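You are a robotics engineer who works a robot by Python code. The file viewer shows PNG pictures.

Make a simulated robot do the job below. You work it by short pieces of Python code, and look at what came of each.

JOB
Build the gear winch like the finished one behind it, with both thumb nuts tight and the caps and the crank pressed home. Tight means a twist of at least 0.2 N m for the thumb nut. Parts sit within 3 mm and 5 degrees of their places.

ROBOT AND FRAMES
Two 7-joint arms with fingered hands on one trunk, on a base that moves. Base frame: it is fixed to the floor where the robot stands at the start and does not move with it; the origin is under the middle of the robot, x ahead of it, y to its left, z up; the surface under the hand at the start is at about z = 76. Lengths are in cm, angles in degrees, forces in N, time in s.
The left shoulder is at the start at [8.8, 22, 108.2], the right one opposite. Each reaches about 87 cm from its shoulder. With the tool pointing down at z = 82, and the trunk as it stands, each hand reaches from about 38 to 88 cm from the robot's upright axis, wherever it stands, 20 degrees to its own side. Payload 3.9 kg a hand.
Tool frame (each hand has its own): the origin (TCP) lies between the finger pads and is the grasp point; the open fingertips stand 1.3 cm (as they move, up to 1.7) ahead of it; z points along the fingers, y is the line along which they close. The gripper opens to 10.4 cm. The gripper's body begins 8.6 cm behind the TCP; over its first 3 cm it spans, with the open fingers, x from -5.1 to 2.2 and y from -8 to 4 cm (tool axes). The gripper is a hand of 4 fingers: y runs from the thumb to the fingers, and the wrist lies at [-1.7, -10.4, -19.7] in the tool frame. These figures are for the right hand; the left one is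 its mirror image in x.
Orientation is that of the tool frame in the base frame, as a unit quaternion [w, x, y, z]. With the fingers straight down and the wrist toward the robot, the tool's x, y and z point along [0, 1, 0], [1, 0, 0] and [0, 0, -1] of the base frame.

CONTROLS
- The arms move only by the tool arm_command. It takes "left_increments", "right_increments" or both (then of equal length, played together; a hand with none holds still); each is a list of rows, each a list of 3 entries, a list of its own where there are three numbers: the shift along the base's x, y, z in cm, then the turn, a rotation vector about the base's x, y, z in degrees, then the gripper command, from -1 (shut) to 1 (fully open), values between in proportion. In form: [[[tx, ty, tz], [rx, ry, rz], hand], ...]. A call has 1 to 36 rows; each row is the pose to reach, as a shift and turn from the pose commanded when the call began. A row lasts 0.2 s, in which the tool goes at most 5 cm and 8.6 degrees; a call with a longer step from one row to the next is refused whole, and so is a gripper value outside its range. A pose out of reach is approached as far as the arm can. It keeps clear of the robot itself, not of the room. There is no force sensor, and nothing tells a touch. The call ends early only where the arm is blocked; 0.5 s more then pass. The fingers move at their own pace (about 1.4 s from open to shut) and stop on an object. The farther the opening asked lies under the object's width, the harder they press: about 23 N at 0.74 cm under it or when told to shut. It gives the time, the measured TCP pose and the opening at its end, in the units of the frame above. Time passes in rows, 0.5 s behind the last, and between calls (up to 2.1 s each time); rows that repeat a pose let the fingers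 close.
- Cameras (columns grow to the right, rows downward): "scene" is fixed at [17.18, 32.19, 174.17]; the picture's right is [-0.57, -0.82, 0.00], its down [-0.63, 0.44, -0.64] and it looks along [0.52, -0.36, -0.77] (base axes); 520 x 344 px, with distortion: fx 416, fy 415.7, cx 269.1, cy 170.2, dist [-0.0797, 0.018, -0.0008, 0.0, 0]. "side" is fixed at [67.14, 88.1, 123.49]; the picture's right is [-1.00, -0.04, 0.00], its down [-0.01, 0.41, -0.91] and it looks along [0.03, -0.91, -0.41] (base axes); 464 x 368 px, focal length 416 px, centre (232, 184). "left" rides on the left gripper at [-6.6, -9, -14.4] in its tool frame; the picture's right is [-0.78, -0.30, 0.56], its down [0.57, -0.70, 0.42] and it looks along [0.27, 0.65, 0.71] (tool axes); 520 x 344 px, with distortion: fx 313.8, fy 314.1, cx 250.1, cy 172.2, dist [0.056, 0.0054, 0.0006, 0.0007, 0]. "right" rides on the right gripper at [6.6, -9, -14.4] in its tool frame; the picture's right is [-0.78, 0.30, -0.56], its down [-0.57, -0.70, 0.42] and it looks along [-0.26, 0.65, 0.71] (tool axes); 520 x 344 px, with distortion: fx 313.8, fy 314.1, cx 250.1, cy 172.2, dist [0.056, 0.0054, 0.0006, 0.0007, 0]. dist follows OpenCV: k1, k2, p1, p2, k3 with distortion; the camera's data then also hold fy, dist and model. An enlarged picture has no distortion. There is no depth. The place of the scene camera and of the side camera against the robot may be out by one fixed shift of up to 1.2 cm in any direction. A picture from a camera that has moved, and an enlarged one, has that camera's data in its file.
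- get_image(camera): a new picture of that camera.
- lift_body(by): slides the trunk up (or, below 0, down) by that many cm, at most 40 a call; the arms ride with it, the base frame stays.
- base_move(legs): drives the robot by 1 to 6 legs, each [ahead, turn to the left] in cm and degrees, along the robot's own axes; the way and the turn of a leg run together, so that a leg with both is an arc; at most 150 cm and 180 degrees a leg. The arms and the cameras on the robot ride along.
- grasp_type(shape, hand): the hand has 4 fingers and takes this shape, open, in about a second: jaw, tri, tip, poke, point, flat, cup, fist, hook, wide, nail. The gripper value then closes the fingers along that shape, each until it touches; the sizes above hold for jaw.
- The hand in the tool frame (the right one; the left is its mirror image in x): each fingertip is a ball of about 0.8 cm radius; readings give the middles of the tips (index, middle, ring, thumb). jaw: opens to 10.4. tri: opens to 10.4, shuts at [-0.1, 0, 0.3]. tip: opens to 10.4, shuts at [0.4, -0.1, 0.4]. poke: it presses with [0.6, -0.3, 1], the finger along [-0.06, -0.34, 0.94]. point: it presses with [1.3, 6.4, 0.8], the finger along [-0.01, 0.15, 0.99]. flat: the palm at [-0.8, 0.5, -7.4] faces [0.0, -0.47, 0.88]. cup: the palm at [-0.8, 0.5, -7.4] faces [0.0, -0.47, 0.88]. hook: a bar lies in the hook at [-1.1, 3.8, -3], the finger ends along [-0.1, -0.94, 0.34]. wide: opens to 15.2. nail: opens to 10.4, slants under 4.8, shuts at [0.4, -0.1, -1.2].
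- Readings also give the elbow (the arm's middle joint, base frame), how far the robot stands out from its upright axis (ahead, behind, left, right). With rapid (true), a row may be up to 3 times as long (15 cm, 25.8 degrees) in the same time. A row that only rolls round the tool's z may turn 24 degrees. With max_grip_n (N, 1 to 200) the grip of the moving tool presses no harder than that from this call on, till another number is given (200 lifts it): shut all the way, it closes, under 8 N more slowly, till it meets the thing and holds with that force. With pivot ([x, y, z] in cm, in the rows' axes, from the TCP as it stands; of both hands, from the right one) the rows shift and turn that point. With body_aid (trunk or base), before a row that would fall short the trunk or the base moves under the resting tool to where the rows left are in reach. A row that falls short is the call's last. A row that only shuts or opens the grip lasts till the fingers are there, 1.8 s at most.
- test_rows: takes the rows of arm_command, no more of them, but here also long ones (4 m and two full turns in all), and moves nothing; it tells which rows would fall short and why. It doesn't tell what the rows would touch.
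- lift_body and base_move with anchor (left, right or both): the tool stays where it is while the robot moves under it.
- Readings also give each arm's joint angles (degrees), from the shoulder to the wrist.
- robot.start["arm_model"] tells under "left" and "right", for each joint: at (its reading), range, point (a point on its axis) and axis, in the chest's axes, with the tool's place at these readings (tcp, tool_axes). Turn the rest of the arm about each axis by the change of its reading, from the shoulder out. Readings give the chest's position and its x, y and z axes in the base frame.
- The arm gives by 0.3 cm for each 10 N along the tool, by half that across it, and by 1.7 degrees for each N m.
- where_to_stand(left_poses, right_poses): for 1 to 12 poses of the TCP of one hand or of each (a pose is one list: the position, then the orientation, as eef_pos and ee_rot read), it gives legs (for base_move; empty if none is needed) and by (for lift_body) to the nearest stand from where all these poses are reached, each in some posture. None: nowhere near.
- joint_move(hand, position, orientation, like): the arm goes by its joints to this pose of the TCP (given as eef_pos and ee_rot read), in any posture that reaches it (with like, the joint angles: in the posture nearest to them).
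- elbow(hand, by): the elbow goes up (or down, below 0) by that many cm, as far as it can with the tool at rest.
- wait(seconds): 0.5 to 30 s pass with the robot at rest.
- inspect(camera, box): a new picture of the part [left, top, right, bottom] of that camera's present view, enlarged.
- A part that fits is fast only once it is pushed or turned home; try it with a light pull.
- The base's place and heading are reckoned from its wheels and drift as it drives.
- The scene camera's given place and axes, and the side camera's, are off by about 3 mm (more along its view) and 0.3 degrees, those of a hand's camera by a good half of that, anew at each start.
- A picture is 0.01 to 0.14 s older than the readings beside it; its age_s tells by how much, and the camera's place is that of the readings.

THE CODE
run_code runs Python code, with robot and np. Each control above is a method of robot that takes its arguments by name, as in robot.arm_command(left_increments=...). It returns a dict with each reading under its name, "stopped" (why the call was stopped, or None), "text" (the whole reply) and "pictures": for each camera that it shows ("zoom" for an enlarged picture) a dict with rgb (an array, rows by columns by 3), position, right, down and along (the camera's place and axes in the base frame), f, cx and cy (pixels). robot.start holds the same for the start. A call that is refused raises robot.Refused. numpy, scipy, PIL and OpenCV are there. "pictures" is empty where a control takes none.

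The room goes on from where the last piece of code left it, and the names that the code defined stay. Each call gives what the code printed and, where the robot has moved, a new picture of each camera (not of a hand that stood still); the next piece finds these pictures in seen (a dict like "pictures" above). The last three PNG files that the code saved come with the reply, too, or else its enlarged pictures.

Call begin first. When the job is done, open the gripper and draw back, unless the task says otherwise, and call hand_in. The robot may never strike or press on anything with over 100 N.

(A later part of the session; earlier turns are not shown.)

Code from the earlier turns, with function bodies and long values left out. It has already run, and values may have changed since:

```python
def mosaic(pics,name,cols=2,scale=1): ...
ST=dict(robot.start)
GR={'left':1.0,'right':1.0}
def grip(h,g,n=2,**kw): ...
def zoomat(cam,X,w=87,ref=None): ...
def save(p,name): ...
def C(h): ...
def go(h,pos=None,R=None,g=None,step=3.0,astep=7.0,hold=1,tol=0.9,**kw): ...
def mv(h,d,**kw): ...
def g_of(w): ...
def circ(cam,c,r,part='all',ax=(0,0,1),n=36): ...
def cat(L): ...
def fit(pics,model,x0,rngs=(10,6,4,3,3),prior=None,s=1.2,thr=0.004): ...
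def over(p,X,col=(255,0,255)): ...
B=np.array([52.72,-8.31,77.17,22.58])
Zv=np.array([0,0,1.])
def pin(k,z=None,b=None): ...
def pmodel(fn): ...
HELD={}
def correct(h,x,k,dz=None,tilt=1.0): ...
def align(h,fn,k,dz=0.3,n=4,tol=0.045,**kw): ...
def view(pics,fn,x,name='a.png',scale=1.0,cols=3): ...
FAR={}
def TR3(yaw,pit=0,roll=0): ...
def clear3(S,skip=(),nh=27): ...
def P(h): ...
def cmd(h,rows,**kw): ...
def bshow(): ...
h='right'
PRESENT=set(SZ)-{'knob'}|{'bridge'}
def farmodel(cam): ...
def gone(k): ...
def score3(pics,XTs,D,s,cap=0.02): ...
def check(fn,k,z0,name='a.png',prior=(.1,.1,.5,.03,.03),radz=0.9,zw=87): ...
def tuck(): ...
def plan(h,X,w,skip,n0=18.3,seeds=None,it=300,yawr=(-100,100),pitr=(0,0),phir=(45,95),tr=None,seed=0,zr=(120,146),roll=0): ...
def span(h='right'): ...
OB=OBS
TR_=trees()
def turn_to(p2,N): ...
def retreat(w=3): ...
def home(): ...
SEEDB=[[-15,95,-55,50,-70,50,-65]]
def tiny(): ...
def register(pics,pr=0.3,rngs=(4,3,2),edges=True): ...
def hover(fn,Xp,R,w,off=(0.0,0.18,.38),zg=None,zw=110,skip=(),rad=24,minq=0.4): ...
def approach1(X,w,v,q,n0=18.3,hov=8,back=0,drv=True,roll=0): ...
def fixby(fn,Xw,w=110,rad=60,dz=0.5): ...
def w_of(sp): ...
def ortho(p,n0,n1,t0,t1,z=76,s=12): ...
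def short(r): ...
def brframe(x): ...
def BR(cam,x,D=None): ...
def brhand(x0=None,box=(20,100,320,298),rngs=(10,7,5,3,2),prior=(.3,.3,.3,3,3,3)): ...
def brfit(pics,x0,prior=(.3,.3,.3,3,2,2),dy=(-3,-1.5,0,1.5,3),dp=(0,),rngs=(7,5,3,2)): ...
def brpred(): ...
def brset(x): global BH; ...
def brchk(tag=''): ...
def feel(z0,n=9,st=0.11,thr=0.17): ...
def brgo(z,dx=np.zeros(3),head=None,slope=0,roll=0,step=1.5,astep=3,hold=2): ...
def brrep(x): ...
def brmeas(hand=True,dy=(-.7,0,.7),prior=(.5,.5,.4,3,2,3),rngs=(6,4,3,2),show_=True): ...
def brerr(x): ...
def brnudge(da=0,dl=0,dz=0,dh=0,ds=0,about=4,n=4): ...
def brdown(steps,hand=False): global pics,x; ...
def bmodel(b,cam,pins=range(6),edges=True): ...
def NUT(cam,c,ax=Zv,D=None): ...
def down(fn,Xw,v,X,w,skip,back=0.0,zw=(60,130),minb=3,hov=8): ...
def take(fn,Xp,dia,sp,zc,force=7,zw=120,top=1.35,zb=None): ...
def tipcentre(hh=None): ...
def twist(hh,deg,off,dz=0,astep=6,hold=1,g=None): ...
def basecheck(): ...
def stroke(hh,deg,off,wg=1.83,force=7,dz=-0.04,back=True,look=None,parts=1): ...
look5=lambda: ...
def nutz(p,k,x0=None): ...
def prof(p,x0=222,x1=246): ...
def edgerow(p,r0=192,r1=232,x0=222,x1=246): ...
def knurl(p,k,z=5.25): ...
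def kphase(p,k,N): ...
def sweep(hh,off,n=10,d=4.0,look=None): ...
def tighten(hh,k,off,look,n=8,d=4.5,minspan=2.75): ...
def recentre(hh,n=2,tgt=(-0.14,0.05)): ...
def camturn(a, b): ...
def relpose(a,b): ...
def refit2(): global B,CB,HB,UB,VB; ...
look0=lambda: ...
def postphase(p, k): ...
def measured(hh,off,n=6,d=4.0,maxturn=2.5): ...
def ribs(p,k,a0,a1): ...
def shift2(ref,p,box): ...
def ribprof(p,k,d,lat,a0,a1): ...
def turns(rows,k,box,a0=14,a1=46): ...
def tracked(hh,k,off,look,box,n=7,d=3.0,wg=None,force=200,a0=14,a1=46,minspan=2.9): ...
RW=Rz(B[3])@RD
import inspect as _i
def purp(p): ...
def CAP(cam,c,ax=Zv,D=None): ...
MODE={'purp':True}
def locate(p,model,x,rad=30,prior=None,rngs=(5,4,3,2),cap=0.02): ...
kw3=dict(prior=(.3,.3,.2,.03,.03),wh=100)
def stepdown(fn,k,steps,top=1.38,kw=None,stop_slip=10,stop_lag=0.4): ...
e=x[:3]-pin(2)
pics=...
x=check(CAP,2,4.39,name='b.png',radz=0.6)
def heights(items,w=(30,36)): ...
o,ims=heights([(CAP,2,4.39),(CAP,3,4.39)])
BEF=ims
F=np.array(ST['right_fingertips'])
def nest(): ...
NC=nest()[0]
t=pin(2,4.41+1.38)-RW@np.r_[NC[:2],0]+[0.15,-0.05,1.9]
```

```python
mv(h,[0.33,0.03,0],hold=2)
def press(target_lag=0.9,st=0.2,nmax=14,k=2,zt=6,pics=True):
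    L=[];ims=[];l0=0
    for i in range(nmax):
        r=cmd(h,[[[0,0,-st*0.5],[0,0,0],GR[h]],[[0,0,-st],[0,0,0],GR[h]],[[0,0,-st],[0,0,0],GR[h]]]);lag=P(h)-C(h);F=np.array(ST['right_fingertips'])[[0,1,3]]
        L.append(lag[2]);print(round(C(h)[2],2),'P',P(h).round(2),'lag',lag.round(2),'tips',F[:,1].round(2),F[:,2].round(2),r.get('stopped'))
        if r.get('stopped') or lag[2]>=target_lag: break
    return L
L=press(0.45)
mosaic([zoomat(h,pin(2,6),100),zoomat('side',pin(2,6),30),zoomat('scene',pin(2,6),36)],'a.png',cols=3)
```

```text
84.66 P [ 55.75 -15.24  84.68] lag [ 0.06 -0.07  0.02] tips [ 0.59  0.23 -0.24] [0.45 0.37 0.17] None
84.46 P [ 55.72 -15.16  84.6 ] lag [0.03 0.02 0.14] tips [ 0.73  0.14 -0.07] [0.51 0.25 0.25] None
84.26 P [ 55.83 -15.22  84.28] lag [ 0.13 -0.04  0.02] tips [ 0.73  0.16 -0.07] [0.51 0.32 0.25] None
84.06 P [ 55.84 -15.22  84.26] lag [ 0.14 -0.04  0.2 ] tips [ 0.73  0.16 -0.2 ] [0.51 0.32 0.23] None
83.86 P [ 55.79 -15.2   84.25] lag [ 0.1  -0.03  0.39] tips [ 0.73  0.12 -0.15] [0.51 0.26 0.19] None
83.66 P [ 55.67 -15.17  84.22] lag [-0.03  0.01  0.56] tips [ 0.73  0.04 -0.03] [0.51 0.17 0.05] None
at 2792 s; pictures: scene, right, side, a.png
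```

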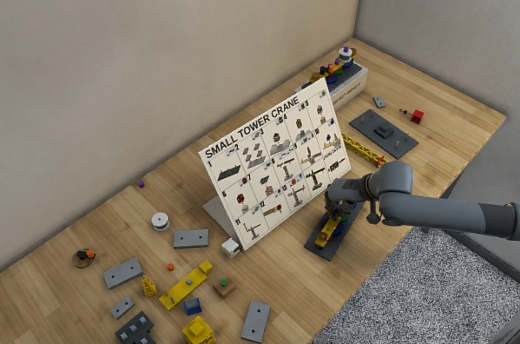

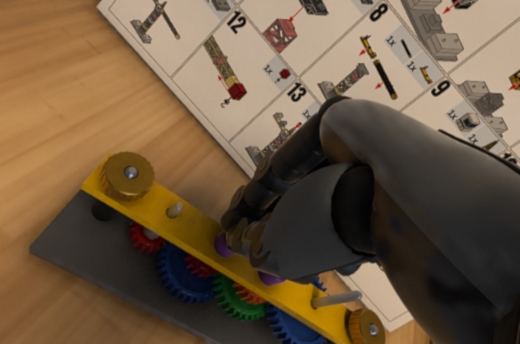

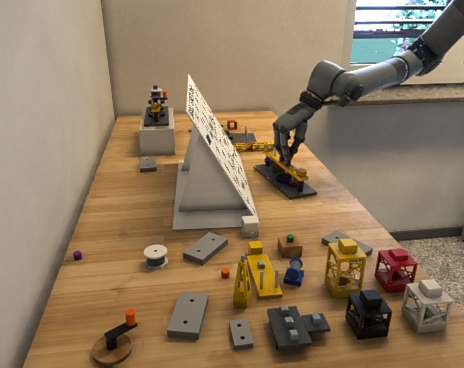

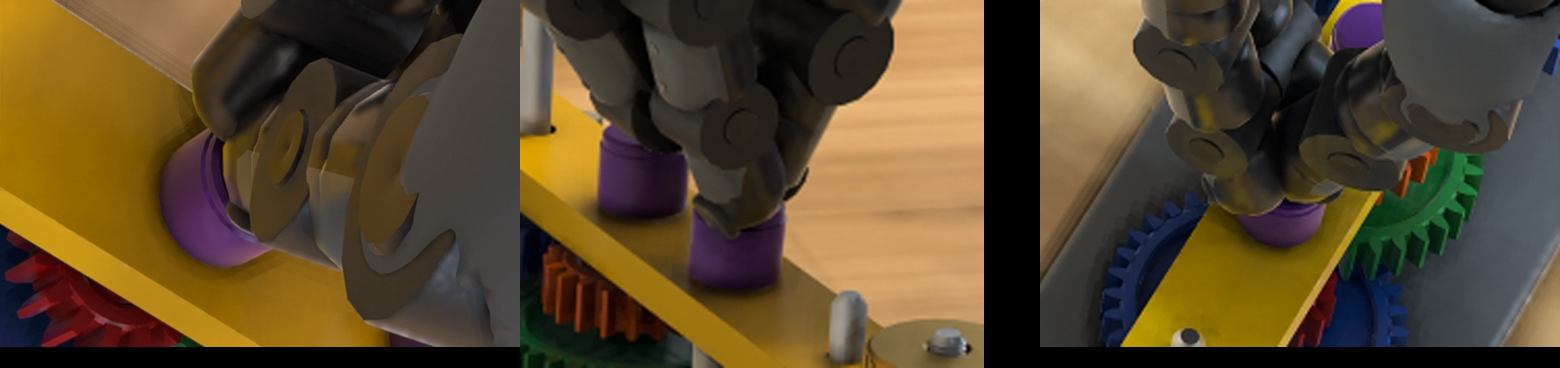

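```python
L=press(0.95,nmax=3)
p1=zoomat('side',pin(2,6),30)
cmd(h,[[[0,0,0],[0,0,0],-1]]*3)
mv(h,[0,0,2.6],step=0.5,hold=2,tol=2)
print(P(h),C(h))
mosaic([p1,zoomat('side',pin(2,6),30),zoomat('scene',pin(2,6),36)],'a.png',cols=3)
```

```text
83.46 P [ 55.66 -15.16  84.21] lag [-0.03  0.02  0.75] tips [ 0.73  0.04 -0.03] [0.51 0.17 0.05] None
83.26 P [ 55.69 -15.14  84.23] lag [-0.    0.03  0.97] tips [ 0.73  0.04 -0.16] [0.51 0.17 0.14] None
[ 55.59 -15.19  85.92] [ 55.69 -15.18  85.86]
at 2798 s; pictures: scene, right, side, a.png
```

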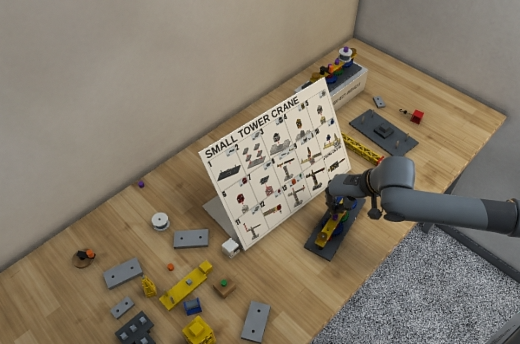

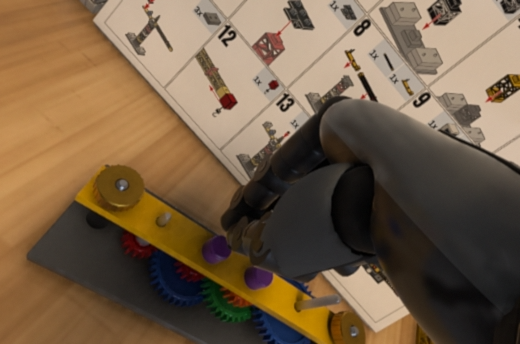

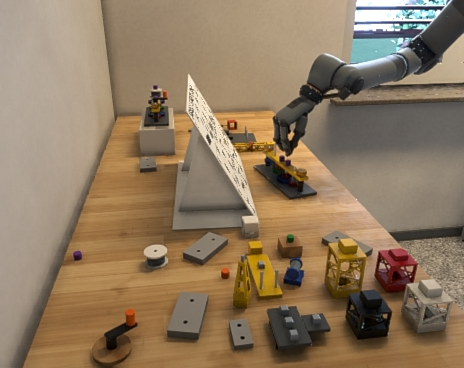

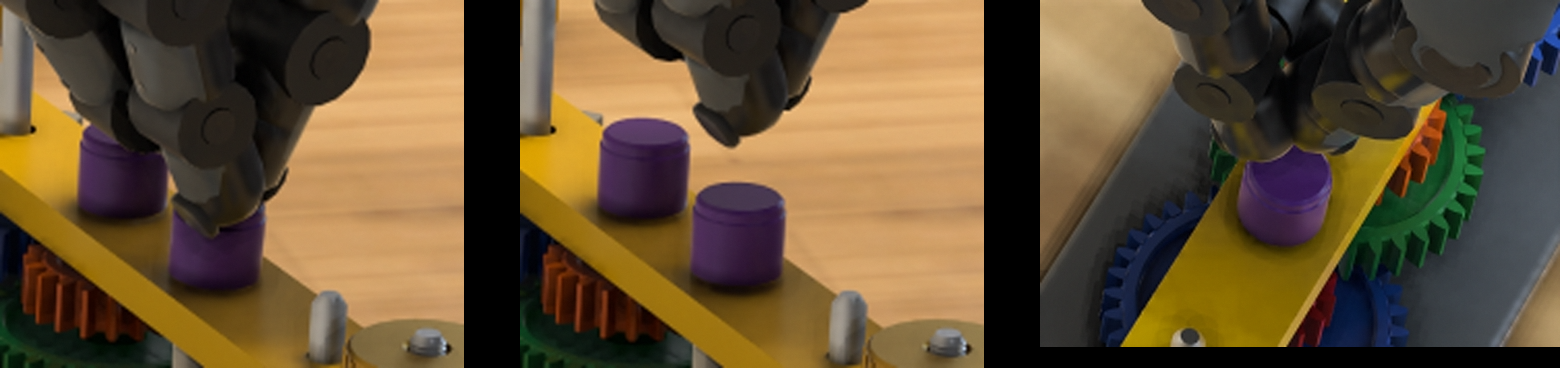

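```python
POFF=C(h)-pin(2);POFF[2]=0;print(POFF)
go(h,np.r_[(pin(3)+POFF)[:2],85.86],hold=1);go(h,np.r_[C(h)[:2],84.5],step=0.5,hold=1)
L=press(0.95,nmax=8)
p1=zoomat('side',pin(3,6),30);p2=zoomat('scene',pin(3,6),36)
cmd(h,[[[0,0,0],[0,0,0],-1]]*3)
mv(h,[0,0,2.6],step=0.5,hold=1,tol=2);go(h,[C(h)[0],C(h)[1],93],step=2);go(h,[52,-24,95],g=g_of(2.8))
o,ims=heights([(CAP,2,4.39),(CAP,3,4.39)])
mosaic([p1,p2,BEF[0],ims[0]],'a.png',cols=2,scale=1.3)
```

```text
[-0.08 -0.05  0.  ]
84.3 P [ 57.01 -18.4   84.35] lag [-0.09  0.09  0.05] tips [ 0.74  0.04 -0.02] [0.54 0.2  0.05] None
84.1 P [ 57.16 -18.38  84.19] lag [0.06 0.11 0.09] tips [ 0.74 -0.1  -0.02] [0.54 0.22 0.05] None
83.9 P [ 57.12 -18.37  84.16] lag [0.02 0.12 0.26] tips [ 0.74 -0.02  0.13] [0.54 0.2  0.14] None
83.7 P [ 57.11 -18.36  84.15] lag [0.01 0.13 0.45] tips [ 0.74 -0.05  0.04] [0.54 0.14 0.18] None
83.5 P [ 57.   -18.37  84.23] lag [-0.1   0.12  0.73] tips [ 0.74 -0.13  0.06] [0.54 0.14 0.06] None
83.3 P [ 57.03 -18.37  84.26] lag [-0.07  0.12  0.96] tips [0.74 0.   0.14] [0.54 0.18 0.11] None
2 height 4.462 [-0.02  0.01] [0.5 0.1] [68, 67]
3 height 4.462 [-0.01  0.03] [0. 0.] [69, 69]
at 2816 s; pictures: scene, right, side, a.png
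```

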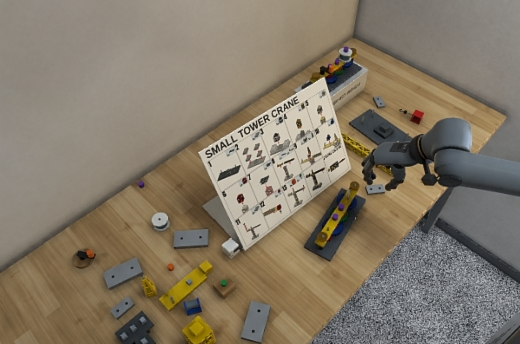

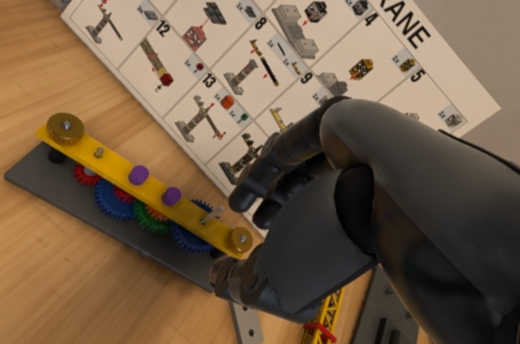

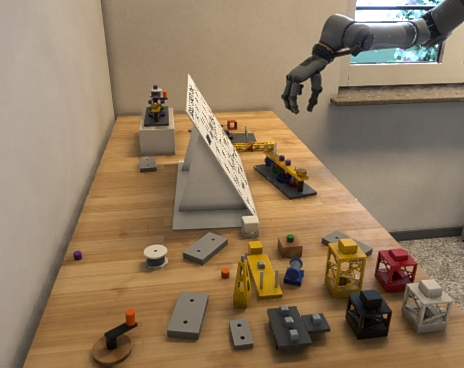

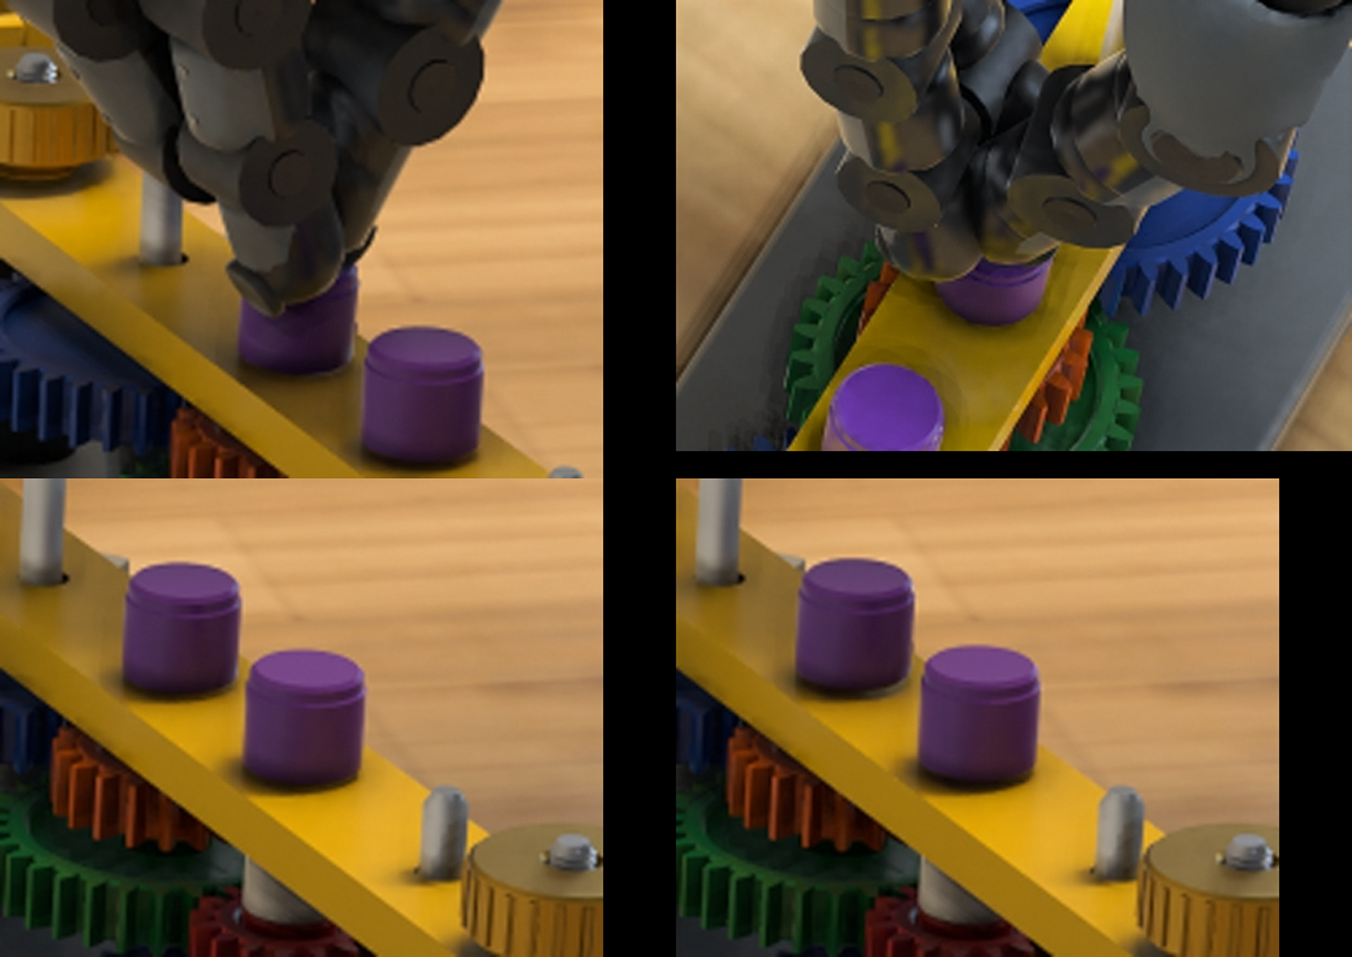

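```python
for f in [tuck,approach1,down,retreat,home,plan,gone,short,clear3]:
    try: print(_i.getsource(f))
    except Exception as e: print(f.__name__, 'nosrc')
print(PRESENT,{k:v for k,v in OB.items()} if isinstance(OB,dict) else OB, SEEDB)
Xd=FAR['drum']
mosaic([zoomat('side',Xd+[0,0,1.4],50),zoomat('scene',Xd+[0,0,1.4],45),zoomat('side',FAR['capL']+[0,0,.7],40),zoomat('scene',FAR['capL']+[0,0,.7],40),zoomat('side',FAR['knob']+[1.2,1,2],75),zoomat('scene',FAR['knob']+[1.2,1,2],55)],'a.png',cols=2,scale=1.2)
```

```text
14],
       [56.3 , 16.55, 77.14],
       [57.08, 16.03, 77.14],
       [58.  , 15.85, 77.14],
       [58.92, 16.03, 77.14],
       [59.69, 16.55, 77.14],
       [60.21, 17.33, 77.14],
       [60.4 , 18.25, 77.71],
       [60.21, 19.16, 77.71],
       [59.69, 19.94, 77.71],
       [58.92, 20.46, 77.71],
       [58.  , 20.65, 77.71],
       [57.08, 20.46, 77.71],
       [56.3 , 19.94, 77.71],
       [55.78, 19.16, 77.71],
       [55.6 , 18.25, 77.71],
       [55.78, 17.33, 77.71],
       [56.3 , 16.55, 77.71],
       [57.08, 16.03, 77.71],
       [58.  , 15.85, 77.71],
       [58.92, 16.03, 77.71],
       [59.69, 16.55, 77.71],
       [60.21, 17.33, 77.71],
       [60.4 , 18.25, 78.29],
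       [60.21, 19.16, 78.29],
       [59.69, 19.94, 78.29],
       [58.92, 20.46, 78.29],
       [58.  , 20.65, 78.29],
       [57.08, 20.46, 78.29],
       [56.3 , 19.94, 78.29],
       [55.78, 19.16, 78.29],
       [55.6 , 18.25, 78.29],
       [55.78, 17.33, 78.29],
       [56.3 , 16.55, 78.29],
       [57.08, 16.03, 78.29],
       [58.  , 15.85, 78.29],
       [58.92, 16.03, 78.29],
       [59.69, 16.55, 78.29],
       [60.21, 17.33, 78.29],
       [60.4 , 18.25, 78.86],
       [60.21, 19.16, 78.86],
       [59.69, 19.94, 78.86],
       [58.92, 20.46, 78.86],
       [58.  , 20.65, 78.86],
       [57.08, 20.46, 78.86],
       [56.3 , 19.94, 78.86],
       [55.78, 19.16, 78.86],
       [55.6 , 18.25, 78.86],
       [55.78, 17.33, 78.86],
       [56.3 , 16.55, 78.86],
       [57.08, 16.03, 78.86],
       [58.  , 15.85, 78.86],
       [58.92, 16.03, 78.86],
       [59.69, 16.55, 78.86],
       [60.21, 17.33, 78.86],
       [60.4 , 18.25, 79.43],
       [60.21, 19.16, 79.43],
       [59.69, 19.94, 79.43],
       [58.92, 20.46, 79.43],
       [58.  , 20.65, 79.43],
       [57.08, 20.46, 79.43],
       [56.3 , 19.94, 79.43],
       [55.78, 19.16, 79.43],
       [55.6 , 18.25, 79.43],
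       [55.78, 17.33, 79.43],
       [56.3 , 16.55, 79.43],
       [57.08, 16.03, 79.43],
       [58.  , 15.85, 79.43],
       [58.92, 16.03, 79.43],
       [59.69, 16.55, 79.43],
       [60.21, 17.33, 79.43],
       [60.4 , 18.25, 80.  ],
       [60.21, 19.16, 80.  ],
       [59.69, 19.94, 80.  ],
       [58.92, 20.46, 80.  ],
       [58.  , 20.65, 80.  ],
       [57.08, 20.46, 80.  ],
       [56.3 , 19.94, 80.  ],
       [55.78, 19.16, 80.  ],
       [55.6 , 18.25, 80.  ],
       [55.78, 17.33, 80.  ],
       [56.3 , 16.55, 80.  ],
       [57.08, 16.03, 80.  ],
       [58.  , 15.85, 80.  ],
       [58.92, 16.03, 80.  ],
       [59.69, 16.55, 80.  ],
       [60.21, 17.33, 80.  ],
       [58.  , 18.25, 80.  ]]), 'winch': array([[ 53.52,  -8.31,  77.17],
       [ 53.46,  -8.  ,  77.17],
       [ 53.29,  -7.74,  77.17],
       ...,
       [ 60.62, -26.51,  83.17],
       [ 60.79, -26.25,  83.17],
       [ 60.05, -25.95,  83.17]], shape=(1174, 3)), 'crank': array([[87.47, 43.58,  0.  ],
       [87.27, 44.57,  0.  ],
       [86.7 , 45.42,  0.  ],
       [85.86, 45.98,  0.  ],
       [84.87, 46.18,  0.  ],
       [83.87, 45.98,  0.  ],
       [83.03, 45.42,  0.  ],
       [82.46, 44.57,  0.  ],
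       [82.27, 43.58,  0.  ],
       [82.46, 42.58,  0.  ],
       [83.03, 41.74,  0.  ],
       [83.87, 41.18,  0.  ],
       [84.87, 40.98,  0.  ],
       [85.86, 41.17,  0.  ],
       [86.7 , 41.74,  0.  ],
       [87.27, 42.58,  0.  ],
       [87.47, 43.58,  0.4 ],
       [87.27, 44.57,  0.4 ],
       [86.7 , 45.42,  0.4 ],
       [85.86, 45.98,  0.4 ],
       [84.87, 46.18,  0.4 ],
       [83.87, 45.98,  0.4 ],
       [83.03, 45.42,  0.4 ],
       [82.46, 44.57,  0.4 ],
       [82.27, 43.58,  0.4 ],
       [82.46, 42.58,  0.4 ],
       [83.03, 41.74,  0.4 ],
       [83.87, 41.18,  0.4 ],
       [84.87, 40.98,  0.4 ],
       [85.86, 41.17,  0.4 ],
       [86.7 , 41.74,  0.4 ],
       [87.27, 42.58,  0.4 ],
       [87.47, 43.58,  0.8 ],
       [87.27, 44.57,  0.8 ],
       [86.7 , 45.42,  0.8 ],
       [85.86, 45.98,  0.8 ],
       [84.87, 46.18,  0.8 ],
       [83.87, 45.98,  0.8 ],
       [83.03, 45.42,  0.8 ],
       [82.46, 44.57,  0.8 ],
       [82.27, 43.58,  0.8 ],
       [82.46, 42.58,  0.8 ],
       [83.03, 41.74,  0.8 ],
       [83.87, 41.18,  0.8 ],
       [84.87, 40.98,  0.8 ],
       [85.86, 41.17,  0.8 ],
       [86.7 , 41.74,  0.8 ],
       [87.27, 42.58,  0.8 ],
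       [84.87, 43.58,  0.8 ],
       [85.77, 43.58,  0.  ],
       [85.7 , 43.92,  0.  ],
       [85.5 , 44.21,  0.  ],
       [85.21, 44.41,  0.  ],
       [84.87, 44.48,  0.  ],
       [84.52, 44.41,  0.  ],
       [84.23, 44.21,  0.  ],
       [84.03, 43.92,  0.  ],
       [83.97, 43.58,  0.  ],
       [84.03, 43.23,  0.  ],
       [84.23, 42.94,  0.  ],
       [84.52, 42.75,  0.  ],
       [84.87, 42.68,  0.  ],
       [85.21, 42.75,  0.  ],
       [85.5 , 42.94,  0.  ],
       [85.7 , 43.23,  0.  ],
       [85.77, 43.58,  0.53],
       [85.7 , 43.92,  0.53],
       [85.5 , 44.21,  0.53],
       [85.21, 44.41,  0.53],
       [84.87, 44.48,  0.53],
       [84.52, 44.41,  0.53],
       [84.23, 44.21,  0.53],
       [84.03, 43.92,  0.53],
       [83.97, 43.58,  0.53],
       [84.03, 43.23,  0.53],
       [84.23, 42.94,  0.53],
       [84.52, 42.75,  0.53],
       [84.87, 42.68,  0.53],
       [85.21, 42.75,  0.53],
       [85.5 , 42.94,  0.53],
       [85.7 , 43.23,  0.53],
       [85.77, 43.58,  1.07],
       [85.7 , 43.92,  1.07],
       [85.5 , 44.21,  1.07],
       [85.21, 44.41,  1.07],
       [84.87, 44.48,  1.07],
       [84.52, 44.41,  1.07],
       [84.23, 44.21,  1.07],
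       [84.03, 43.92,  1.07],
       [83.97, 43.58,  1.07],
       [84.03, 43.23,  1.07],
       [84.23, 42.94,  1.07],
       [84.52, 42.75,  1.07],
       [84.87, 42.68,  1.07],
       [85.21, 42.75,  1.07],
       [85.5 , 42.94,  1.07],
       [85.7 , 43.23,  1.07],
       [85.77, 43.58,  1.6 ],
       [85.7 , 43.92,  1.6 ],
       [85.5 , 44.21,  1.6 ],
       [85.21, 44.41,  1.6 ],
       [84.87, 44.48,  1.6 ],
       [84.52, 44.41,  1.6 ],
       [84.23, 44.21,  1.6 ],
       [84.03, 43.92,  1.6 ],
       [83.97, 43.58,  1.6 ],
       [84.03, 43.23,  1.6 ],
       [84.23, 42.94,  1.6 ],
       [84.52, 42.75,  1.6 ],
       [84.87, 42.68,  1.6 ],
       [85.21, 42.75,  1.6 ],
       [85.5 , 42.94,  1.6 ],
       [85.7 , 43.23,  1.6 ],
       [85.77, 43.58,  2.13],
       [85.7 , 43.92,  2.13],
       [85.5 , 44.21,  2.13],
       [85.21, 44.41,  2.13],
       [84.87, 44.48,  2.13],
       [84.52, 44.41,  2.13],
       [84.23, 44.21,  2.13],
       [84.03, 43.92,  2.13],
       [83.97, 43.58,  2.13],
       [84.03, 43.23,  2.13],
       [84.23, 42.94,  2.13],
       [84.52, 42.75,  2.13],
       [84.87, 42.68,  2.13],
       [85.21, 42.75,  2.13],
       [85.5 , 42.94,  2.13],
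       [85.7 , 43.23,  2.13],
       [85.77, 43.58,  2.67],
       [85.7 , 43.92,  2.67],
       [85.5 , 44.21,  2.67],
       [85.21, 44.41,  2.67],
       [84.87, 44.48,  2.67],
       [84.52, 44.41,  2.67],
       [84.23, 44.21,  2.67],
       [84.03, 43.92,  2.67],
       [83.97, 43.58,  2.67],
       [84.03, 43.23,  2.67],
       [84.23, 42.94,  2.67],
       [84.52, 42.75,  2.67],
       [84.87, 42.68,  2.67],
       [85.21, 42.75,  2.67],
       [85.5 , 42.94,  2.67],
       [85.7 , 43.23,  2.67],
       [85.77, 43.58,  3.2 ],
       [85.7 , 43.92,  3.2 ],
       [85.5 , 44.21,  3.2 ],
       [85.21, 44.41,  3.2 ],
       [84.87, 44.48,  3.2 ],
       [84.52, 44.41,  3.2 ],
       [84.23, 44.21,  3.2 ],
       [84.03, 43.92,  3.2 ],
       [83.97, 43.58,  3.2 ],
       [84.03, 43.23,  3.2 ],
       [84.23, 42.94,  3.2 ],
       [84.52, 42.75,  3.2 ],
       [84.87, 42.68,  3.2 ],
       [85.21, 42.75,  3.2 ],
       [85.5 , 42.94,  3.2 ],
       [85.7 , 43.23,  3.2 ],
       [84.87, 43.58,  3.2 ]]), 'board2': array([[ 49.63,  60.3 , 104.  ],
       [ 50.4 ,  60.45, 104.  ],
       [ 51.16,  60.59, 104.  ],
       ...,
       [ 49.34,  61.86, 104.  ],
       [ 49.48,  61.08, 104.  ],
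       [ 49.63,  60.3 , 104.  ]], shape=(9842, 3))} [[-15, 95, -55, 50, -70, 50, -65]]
at 2816 s; pictures: a.png
```

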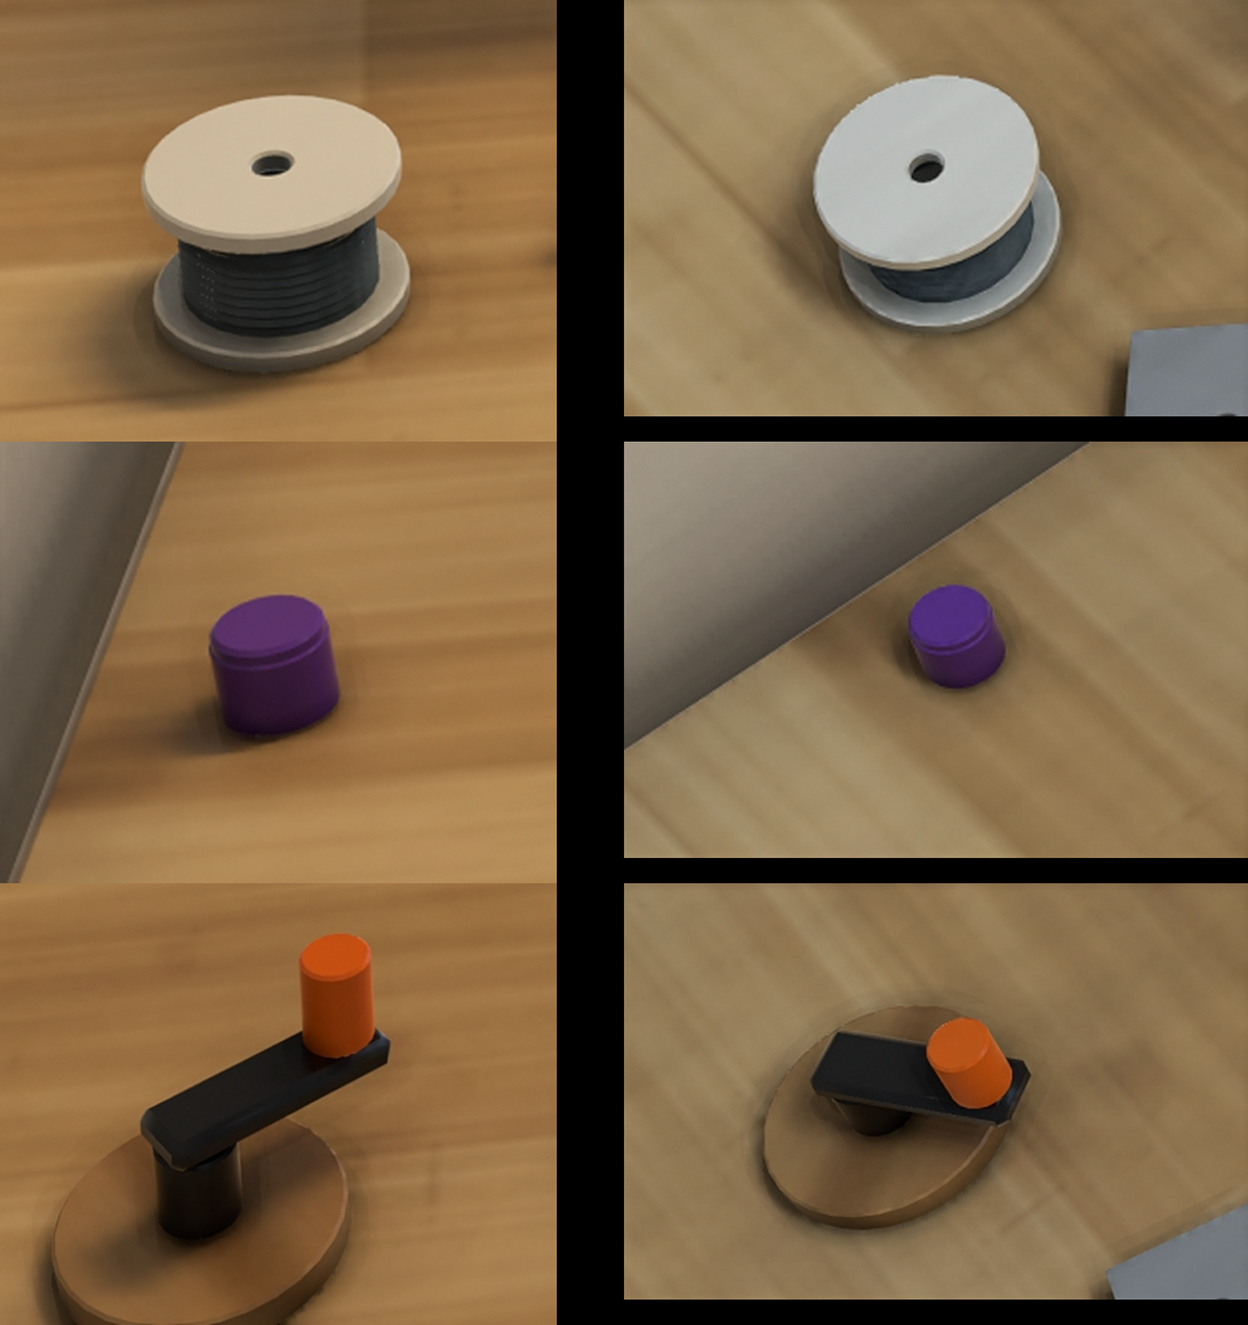

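```python
print(PRESENT,list(OB))
DD=dict(r=2.2,h=2.8,t=0.4,rh=0.36)
def DRUM(cam,c,ax=Zv,D=None):
    D=D or DD;c=np.array(c,float);ax=np.array(ax,float)/np.linalg.norm(ax);r,H,t=D['r'],D['h'],D['t']
    return cat([circ(cam,c+ax*0.04,r-0.01,'near',ax,n=64),circ(cam,c+ax*(H-0.03),r-0.03,'all',ax,n=64),circ(cam,c+ax*(H-t+0.03),r-0.01,'near',ax,n=48),circ(cam,c+ax*H,D['rh'],'all',ax,n=16)])
MODE['purp']=False
ps=[zoomat('side',Xd+[0,0,1.4],50),zoomat('scene',Xd+[0,0,1.4],45)]
xs=[locate(p,lambda x,p:DRUM(p['position'],np.array([x[0],x[1],76.]),Zv),Xd[:2],30)[0] for p in ps];print(xs)
def m_(x,p):
    o=x[:2] if p is ps[0] else x[2:4]
    return DRUM(p['position'],np.r_[o,76.],Zv,dict(r=x[4],h=x[5],t=x[6],rh=x[7]))
y,q=fit(ps,m_,np.r_[xs[0],xs[1],2.2,2.8,.4,.36],rngs=(8,5,3,2));print(y,q)
mosaic([over(p,m_(y,p)[0]) for p in ps],'a.png',scale=1.4)
```

```text
{'drum', 'capL'} ['board', 'box', 'plate', 'capL', 'drum', 'knob', 'peak', 'mastY', 'mastR', 'mastK', 'mastW', 'cab', 'blk', 'winch', 'crank', 'board2']
[array([83.77, 22.62]), array([83.77, 22.29])]
[83.8  22.56 83.82 22.29  2.21  2.7   0.32  0.32] [115, 108]
at 2816 s; pictures: a.png
```

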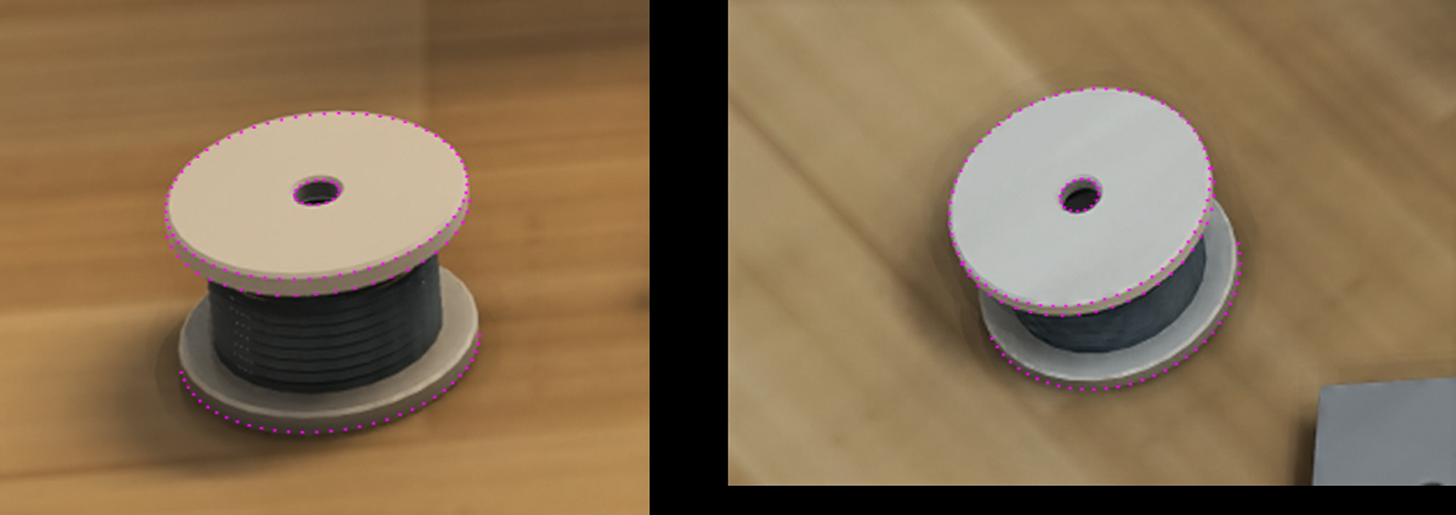

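```python
from scipy.spatial import cKDTree
DD.update(r=2.2,h=2.75,t=0.35,rh=0.34)
if OB['crank'][:,2].max()<10: OB['crank'][:,2]+=76;TR_['crank']=cKDTree(OB['crank'])
FAR['drum']=np.array([83.82,22.35,76.])
X=FAR['drum'].copy();X[2]=78.7;w=6.0
res=plan(h,X,w,('drum',),seeds=SEEDB*2,it=350);print(short(res))
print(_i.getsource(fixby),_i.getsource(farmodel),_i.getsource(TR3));tiny()
```

```text
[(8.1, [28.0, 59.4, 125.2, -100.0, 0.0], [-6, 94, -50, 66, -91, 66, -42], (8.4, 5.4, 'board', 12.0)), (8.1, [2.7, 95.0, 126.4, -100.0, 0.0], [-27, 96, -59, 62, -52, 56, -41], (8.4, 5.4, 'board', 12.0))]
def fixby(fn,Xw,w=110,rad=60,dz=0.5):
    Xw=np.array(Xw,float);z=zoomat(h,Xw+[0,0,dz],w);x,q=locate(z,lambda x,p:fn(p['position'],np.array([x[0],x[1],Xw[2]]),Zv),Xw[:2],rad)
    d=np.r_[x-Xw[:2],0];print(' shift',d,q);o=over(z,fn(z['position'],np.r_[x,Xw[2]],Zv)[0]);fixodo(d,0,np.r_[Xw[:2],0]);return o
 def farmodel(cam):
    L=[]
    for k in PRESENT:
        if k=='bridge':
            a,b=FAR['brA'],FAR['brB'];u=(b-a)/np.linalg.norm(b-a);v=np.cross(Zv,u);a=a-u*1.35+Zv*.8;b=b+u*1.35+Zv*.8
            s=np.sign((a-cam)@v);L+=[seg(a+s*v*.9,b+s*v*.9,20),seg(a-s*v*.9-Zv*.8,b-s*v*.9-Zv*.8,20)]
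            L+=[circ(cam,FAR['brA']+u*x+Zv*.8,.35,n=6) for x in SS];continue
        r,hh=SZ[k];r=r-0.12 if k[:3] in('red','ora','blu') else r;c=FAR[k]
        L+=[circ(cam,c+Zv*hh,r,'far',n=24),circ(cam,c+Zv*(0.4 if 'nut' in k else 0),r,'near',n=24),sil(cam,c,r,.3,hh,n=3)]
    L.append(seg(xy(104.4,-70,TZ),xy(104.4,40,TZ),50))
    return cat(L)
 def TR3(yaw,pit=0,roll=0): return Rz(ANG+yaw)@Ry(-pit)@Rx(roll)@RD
at 2816 s; pictures: t.png
```

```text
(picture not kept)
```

```python
res=plan(h,X,w,('drum',),seeds=SEEDB,it=350,tr=(8,20),phir=(65,88));print(short(res))
s_,v,q,c_=res[0];assert s_>6
grip(h,g_of(4),1,max_grip_n=7)
tuck();o=approach1(X,w,v,q);save(o,'a.png');bshow()
```

```text
[(8.1, [19.2, 67.4, 130.6, -100.0, 0.0], [-4, 84, -52, 58, -91, 67, -37], (8.4, 5.4, 'board', 12.0))]
base nt [18.31 18.62] phi 66.7 chest z 135.0
top [-17. 122. -51.  85. -65.  63. -42.] 0.0
right [ 83.57  22.3  114.23] nt [86.26  6.34] open 5.74 J [-18, 122, -50, 85, -65, 63, -42]
base nt [18.31 18.62] phi 66.7 chest z 147.9
at 2840 s; pictures: scene, right, left, side, a.png
```

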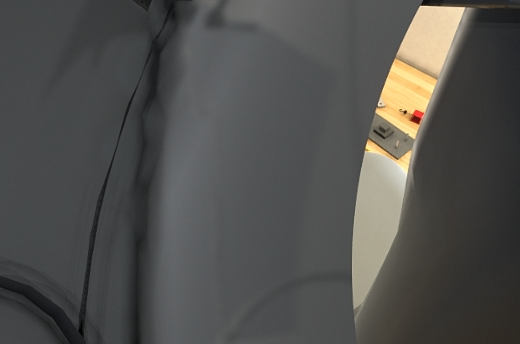

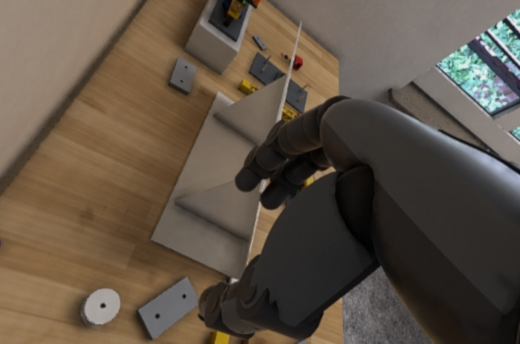

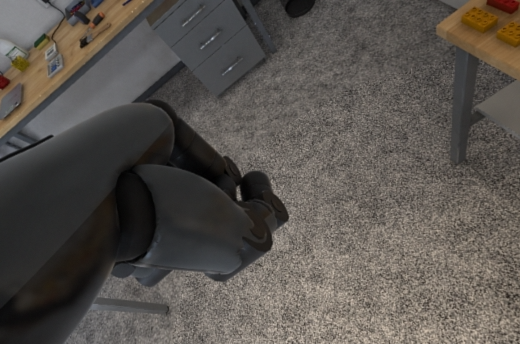

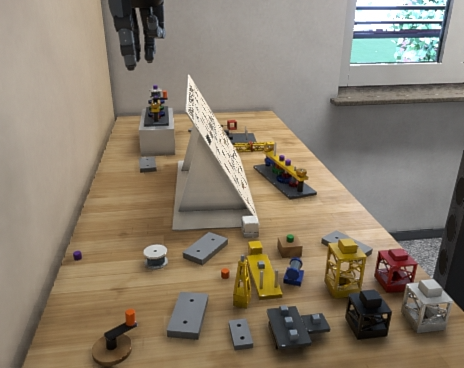

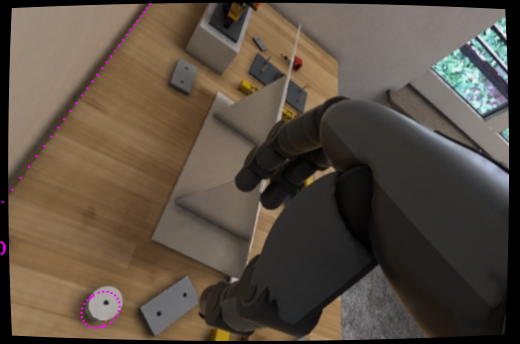

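```python
R_,os0=down(DRUM,FAR['drum'],v,X,w,('drum',),zw=(80,170))
z=zoomat(h,FAR['drum']+[0,0,1.4],130)
y,q_=fit([z],lambda x,p:DRUM(p['position'],np.r_[x[:2],76.],Zv,dict(r=x[2],h=x[3],t=x[4],rh=x[5])),np.r_[FAR['drum'][:2],2.2,2.75,.35,.34],rngs=(8,5,3,2));print(y,q_)
mosaic(os0+[over(z,DRUM(z['position'],np.r_[y[:2],76],Zv,dict(r=y[2],h=y[3],t=y[4],rh=y[5]))[0])],'a.png',cols=3)
```

```text
shift [-0.03 -0.79  0.  ] [92]
 descent 8.2 5.9 12.7
 shift [-0.   -0.03  0.  ] [71]
right [84.08 22.31 86.84] nt [86.76  6.25] open 5.74 J [-13, 100, -47, 73, -83, 67, -36]
[83.81 22.33  2.18  2.66  0.51  0.37] [110]
at 2844 s; pictures: scene, right, left, side, a.png
```

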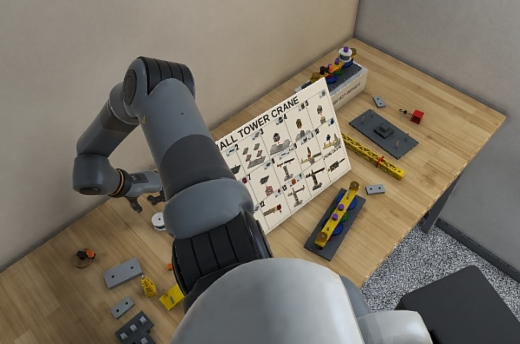

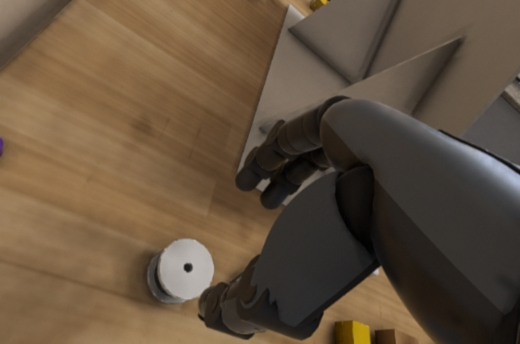

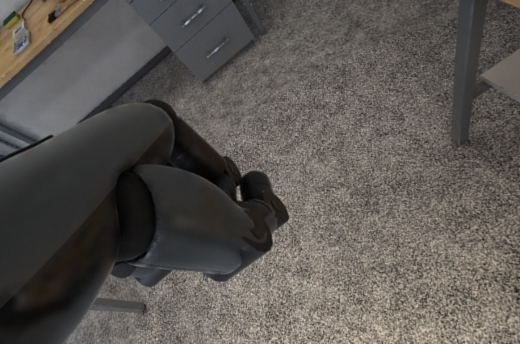

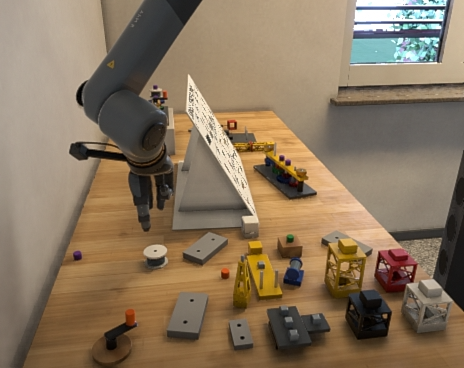

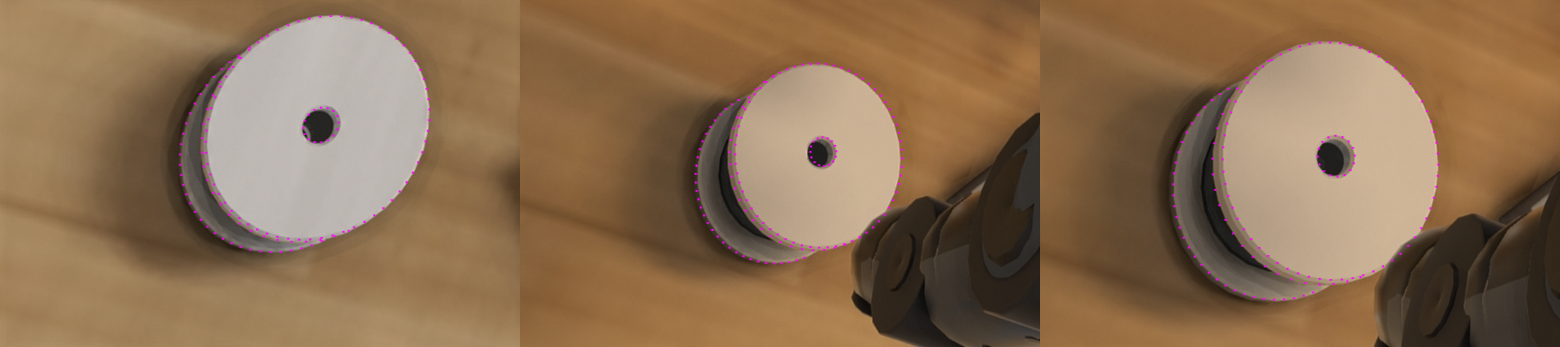

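```python
DD.update(r=2.195,h=2.7,t=0.38,rh=0.37)
Xp,os_=hover(DRUM,FAR['drum'],R_,w,off=(-0.05,0.12,.38),zg=78.9,skip=('drum',),zw=170,minq=0.35)
mosaic(os_+[zoomat('side',Xp+[0,0,2],60)],'a.png',cols=3);print(P(h),C(h),ST['right_fingertips'])
```

```text
seen [-0.02 -0.07] [98]
 clear (8.1, 5.6, 'board', 12.2)
 part [83.44 22.12] [65] off [-0.36  0.16]
 part [83.45 22.28] [70] off [ 0.01 -0.15]
 part [83.46 22.2 ] [63] off [0.01 0.03]
[83.64 22.58 78.8 ] [83.49 22.35 78.9 ] [[0.93, 3.83, 0.46], [-1.09, 3.84, 0.47], [-3.02, -0.67, -5.39], [0.0, -3.88, 0.22]]
at 2849 s; pictures: scene, right, side, a.png
```

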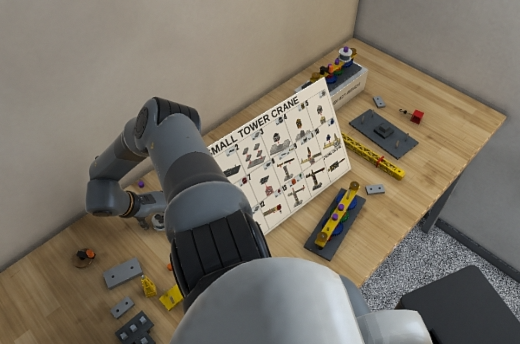

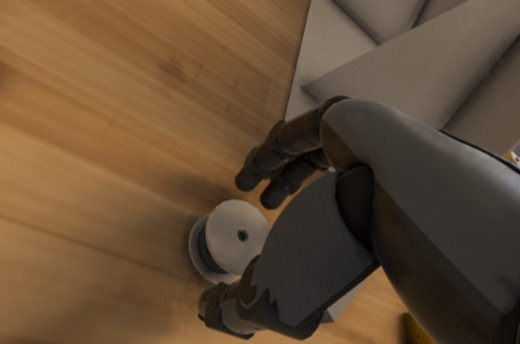

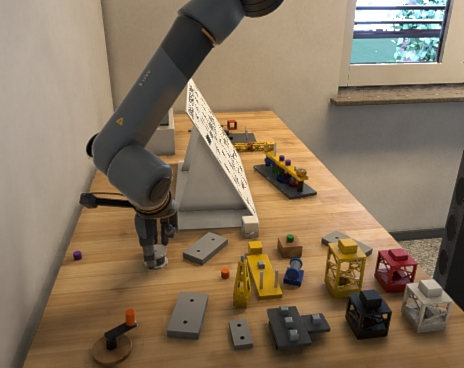

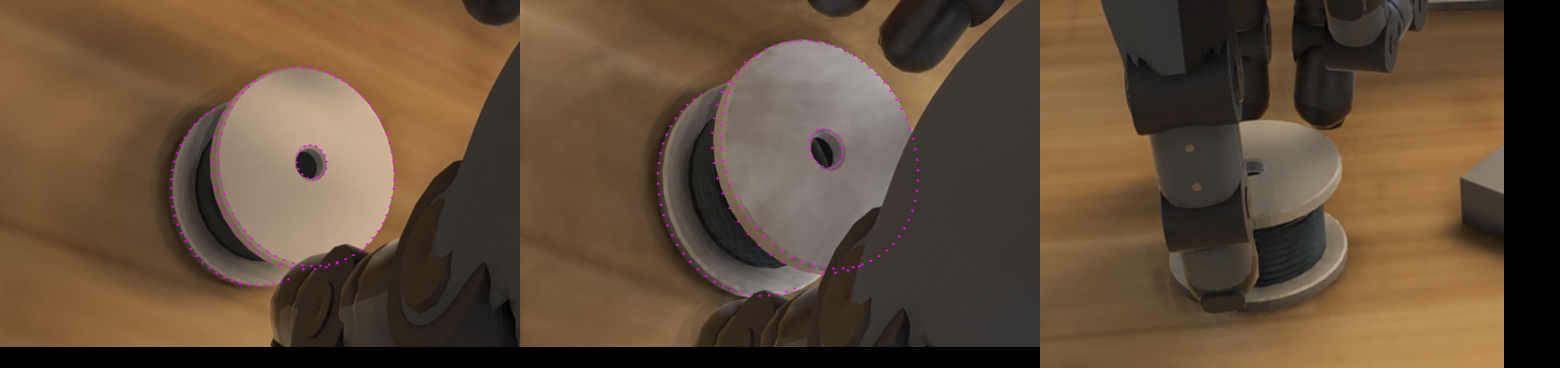

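```python
take(DRUM,Xp,4.4,5.0,78.65,force=7,zw=170,top=2.7);print(HELD[h])
```

```text
z 78.66 78.66 span 5.24 [[0.88, 2.51, 0.39], [-1.03, 2.61, 0.24], [-2.99, -0.51, -6.27], [0.05, -2.68, 0.25]]
 span 4.97 [[0.9, 2.43, 0.42], [-1.11, 2.48, 0.31], [-3.02, -0.58, -6.09], [0.07, -2.52, 0.29]]
 in hand moved [-0.23 -0.4 ] [37]
(array([-0.28,  0.54,  2.66]), array([-0., -0., -1.]))
at 2854 s; pictures: scene, right, side, a.png
```

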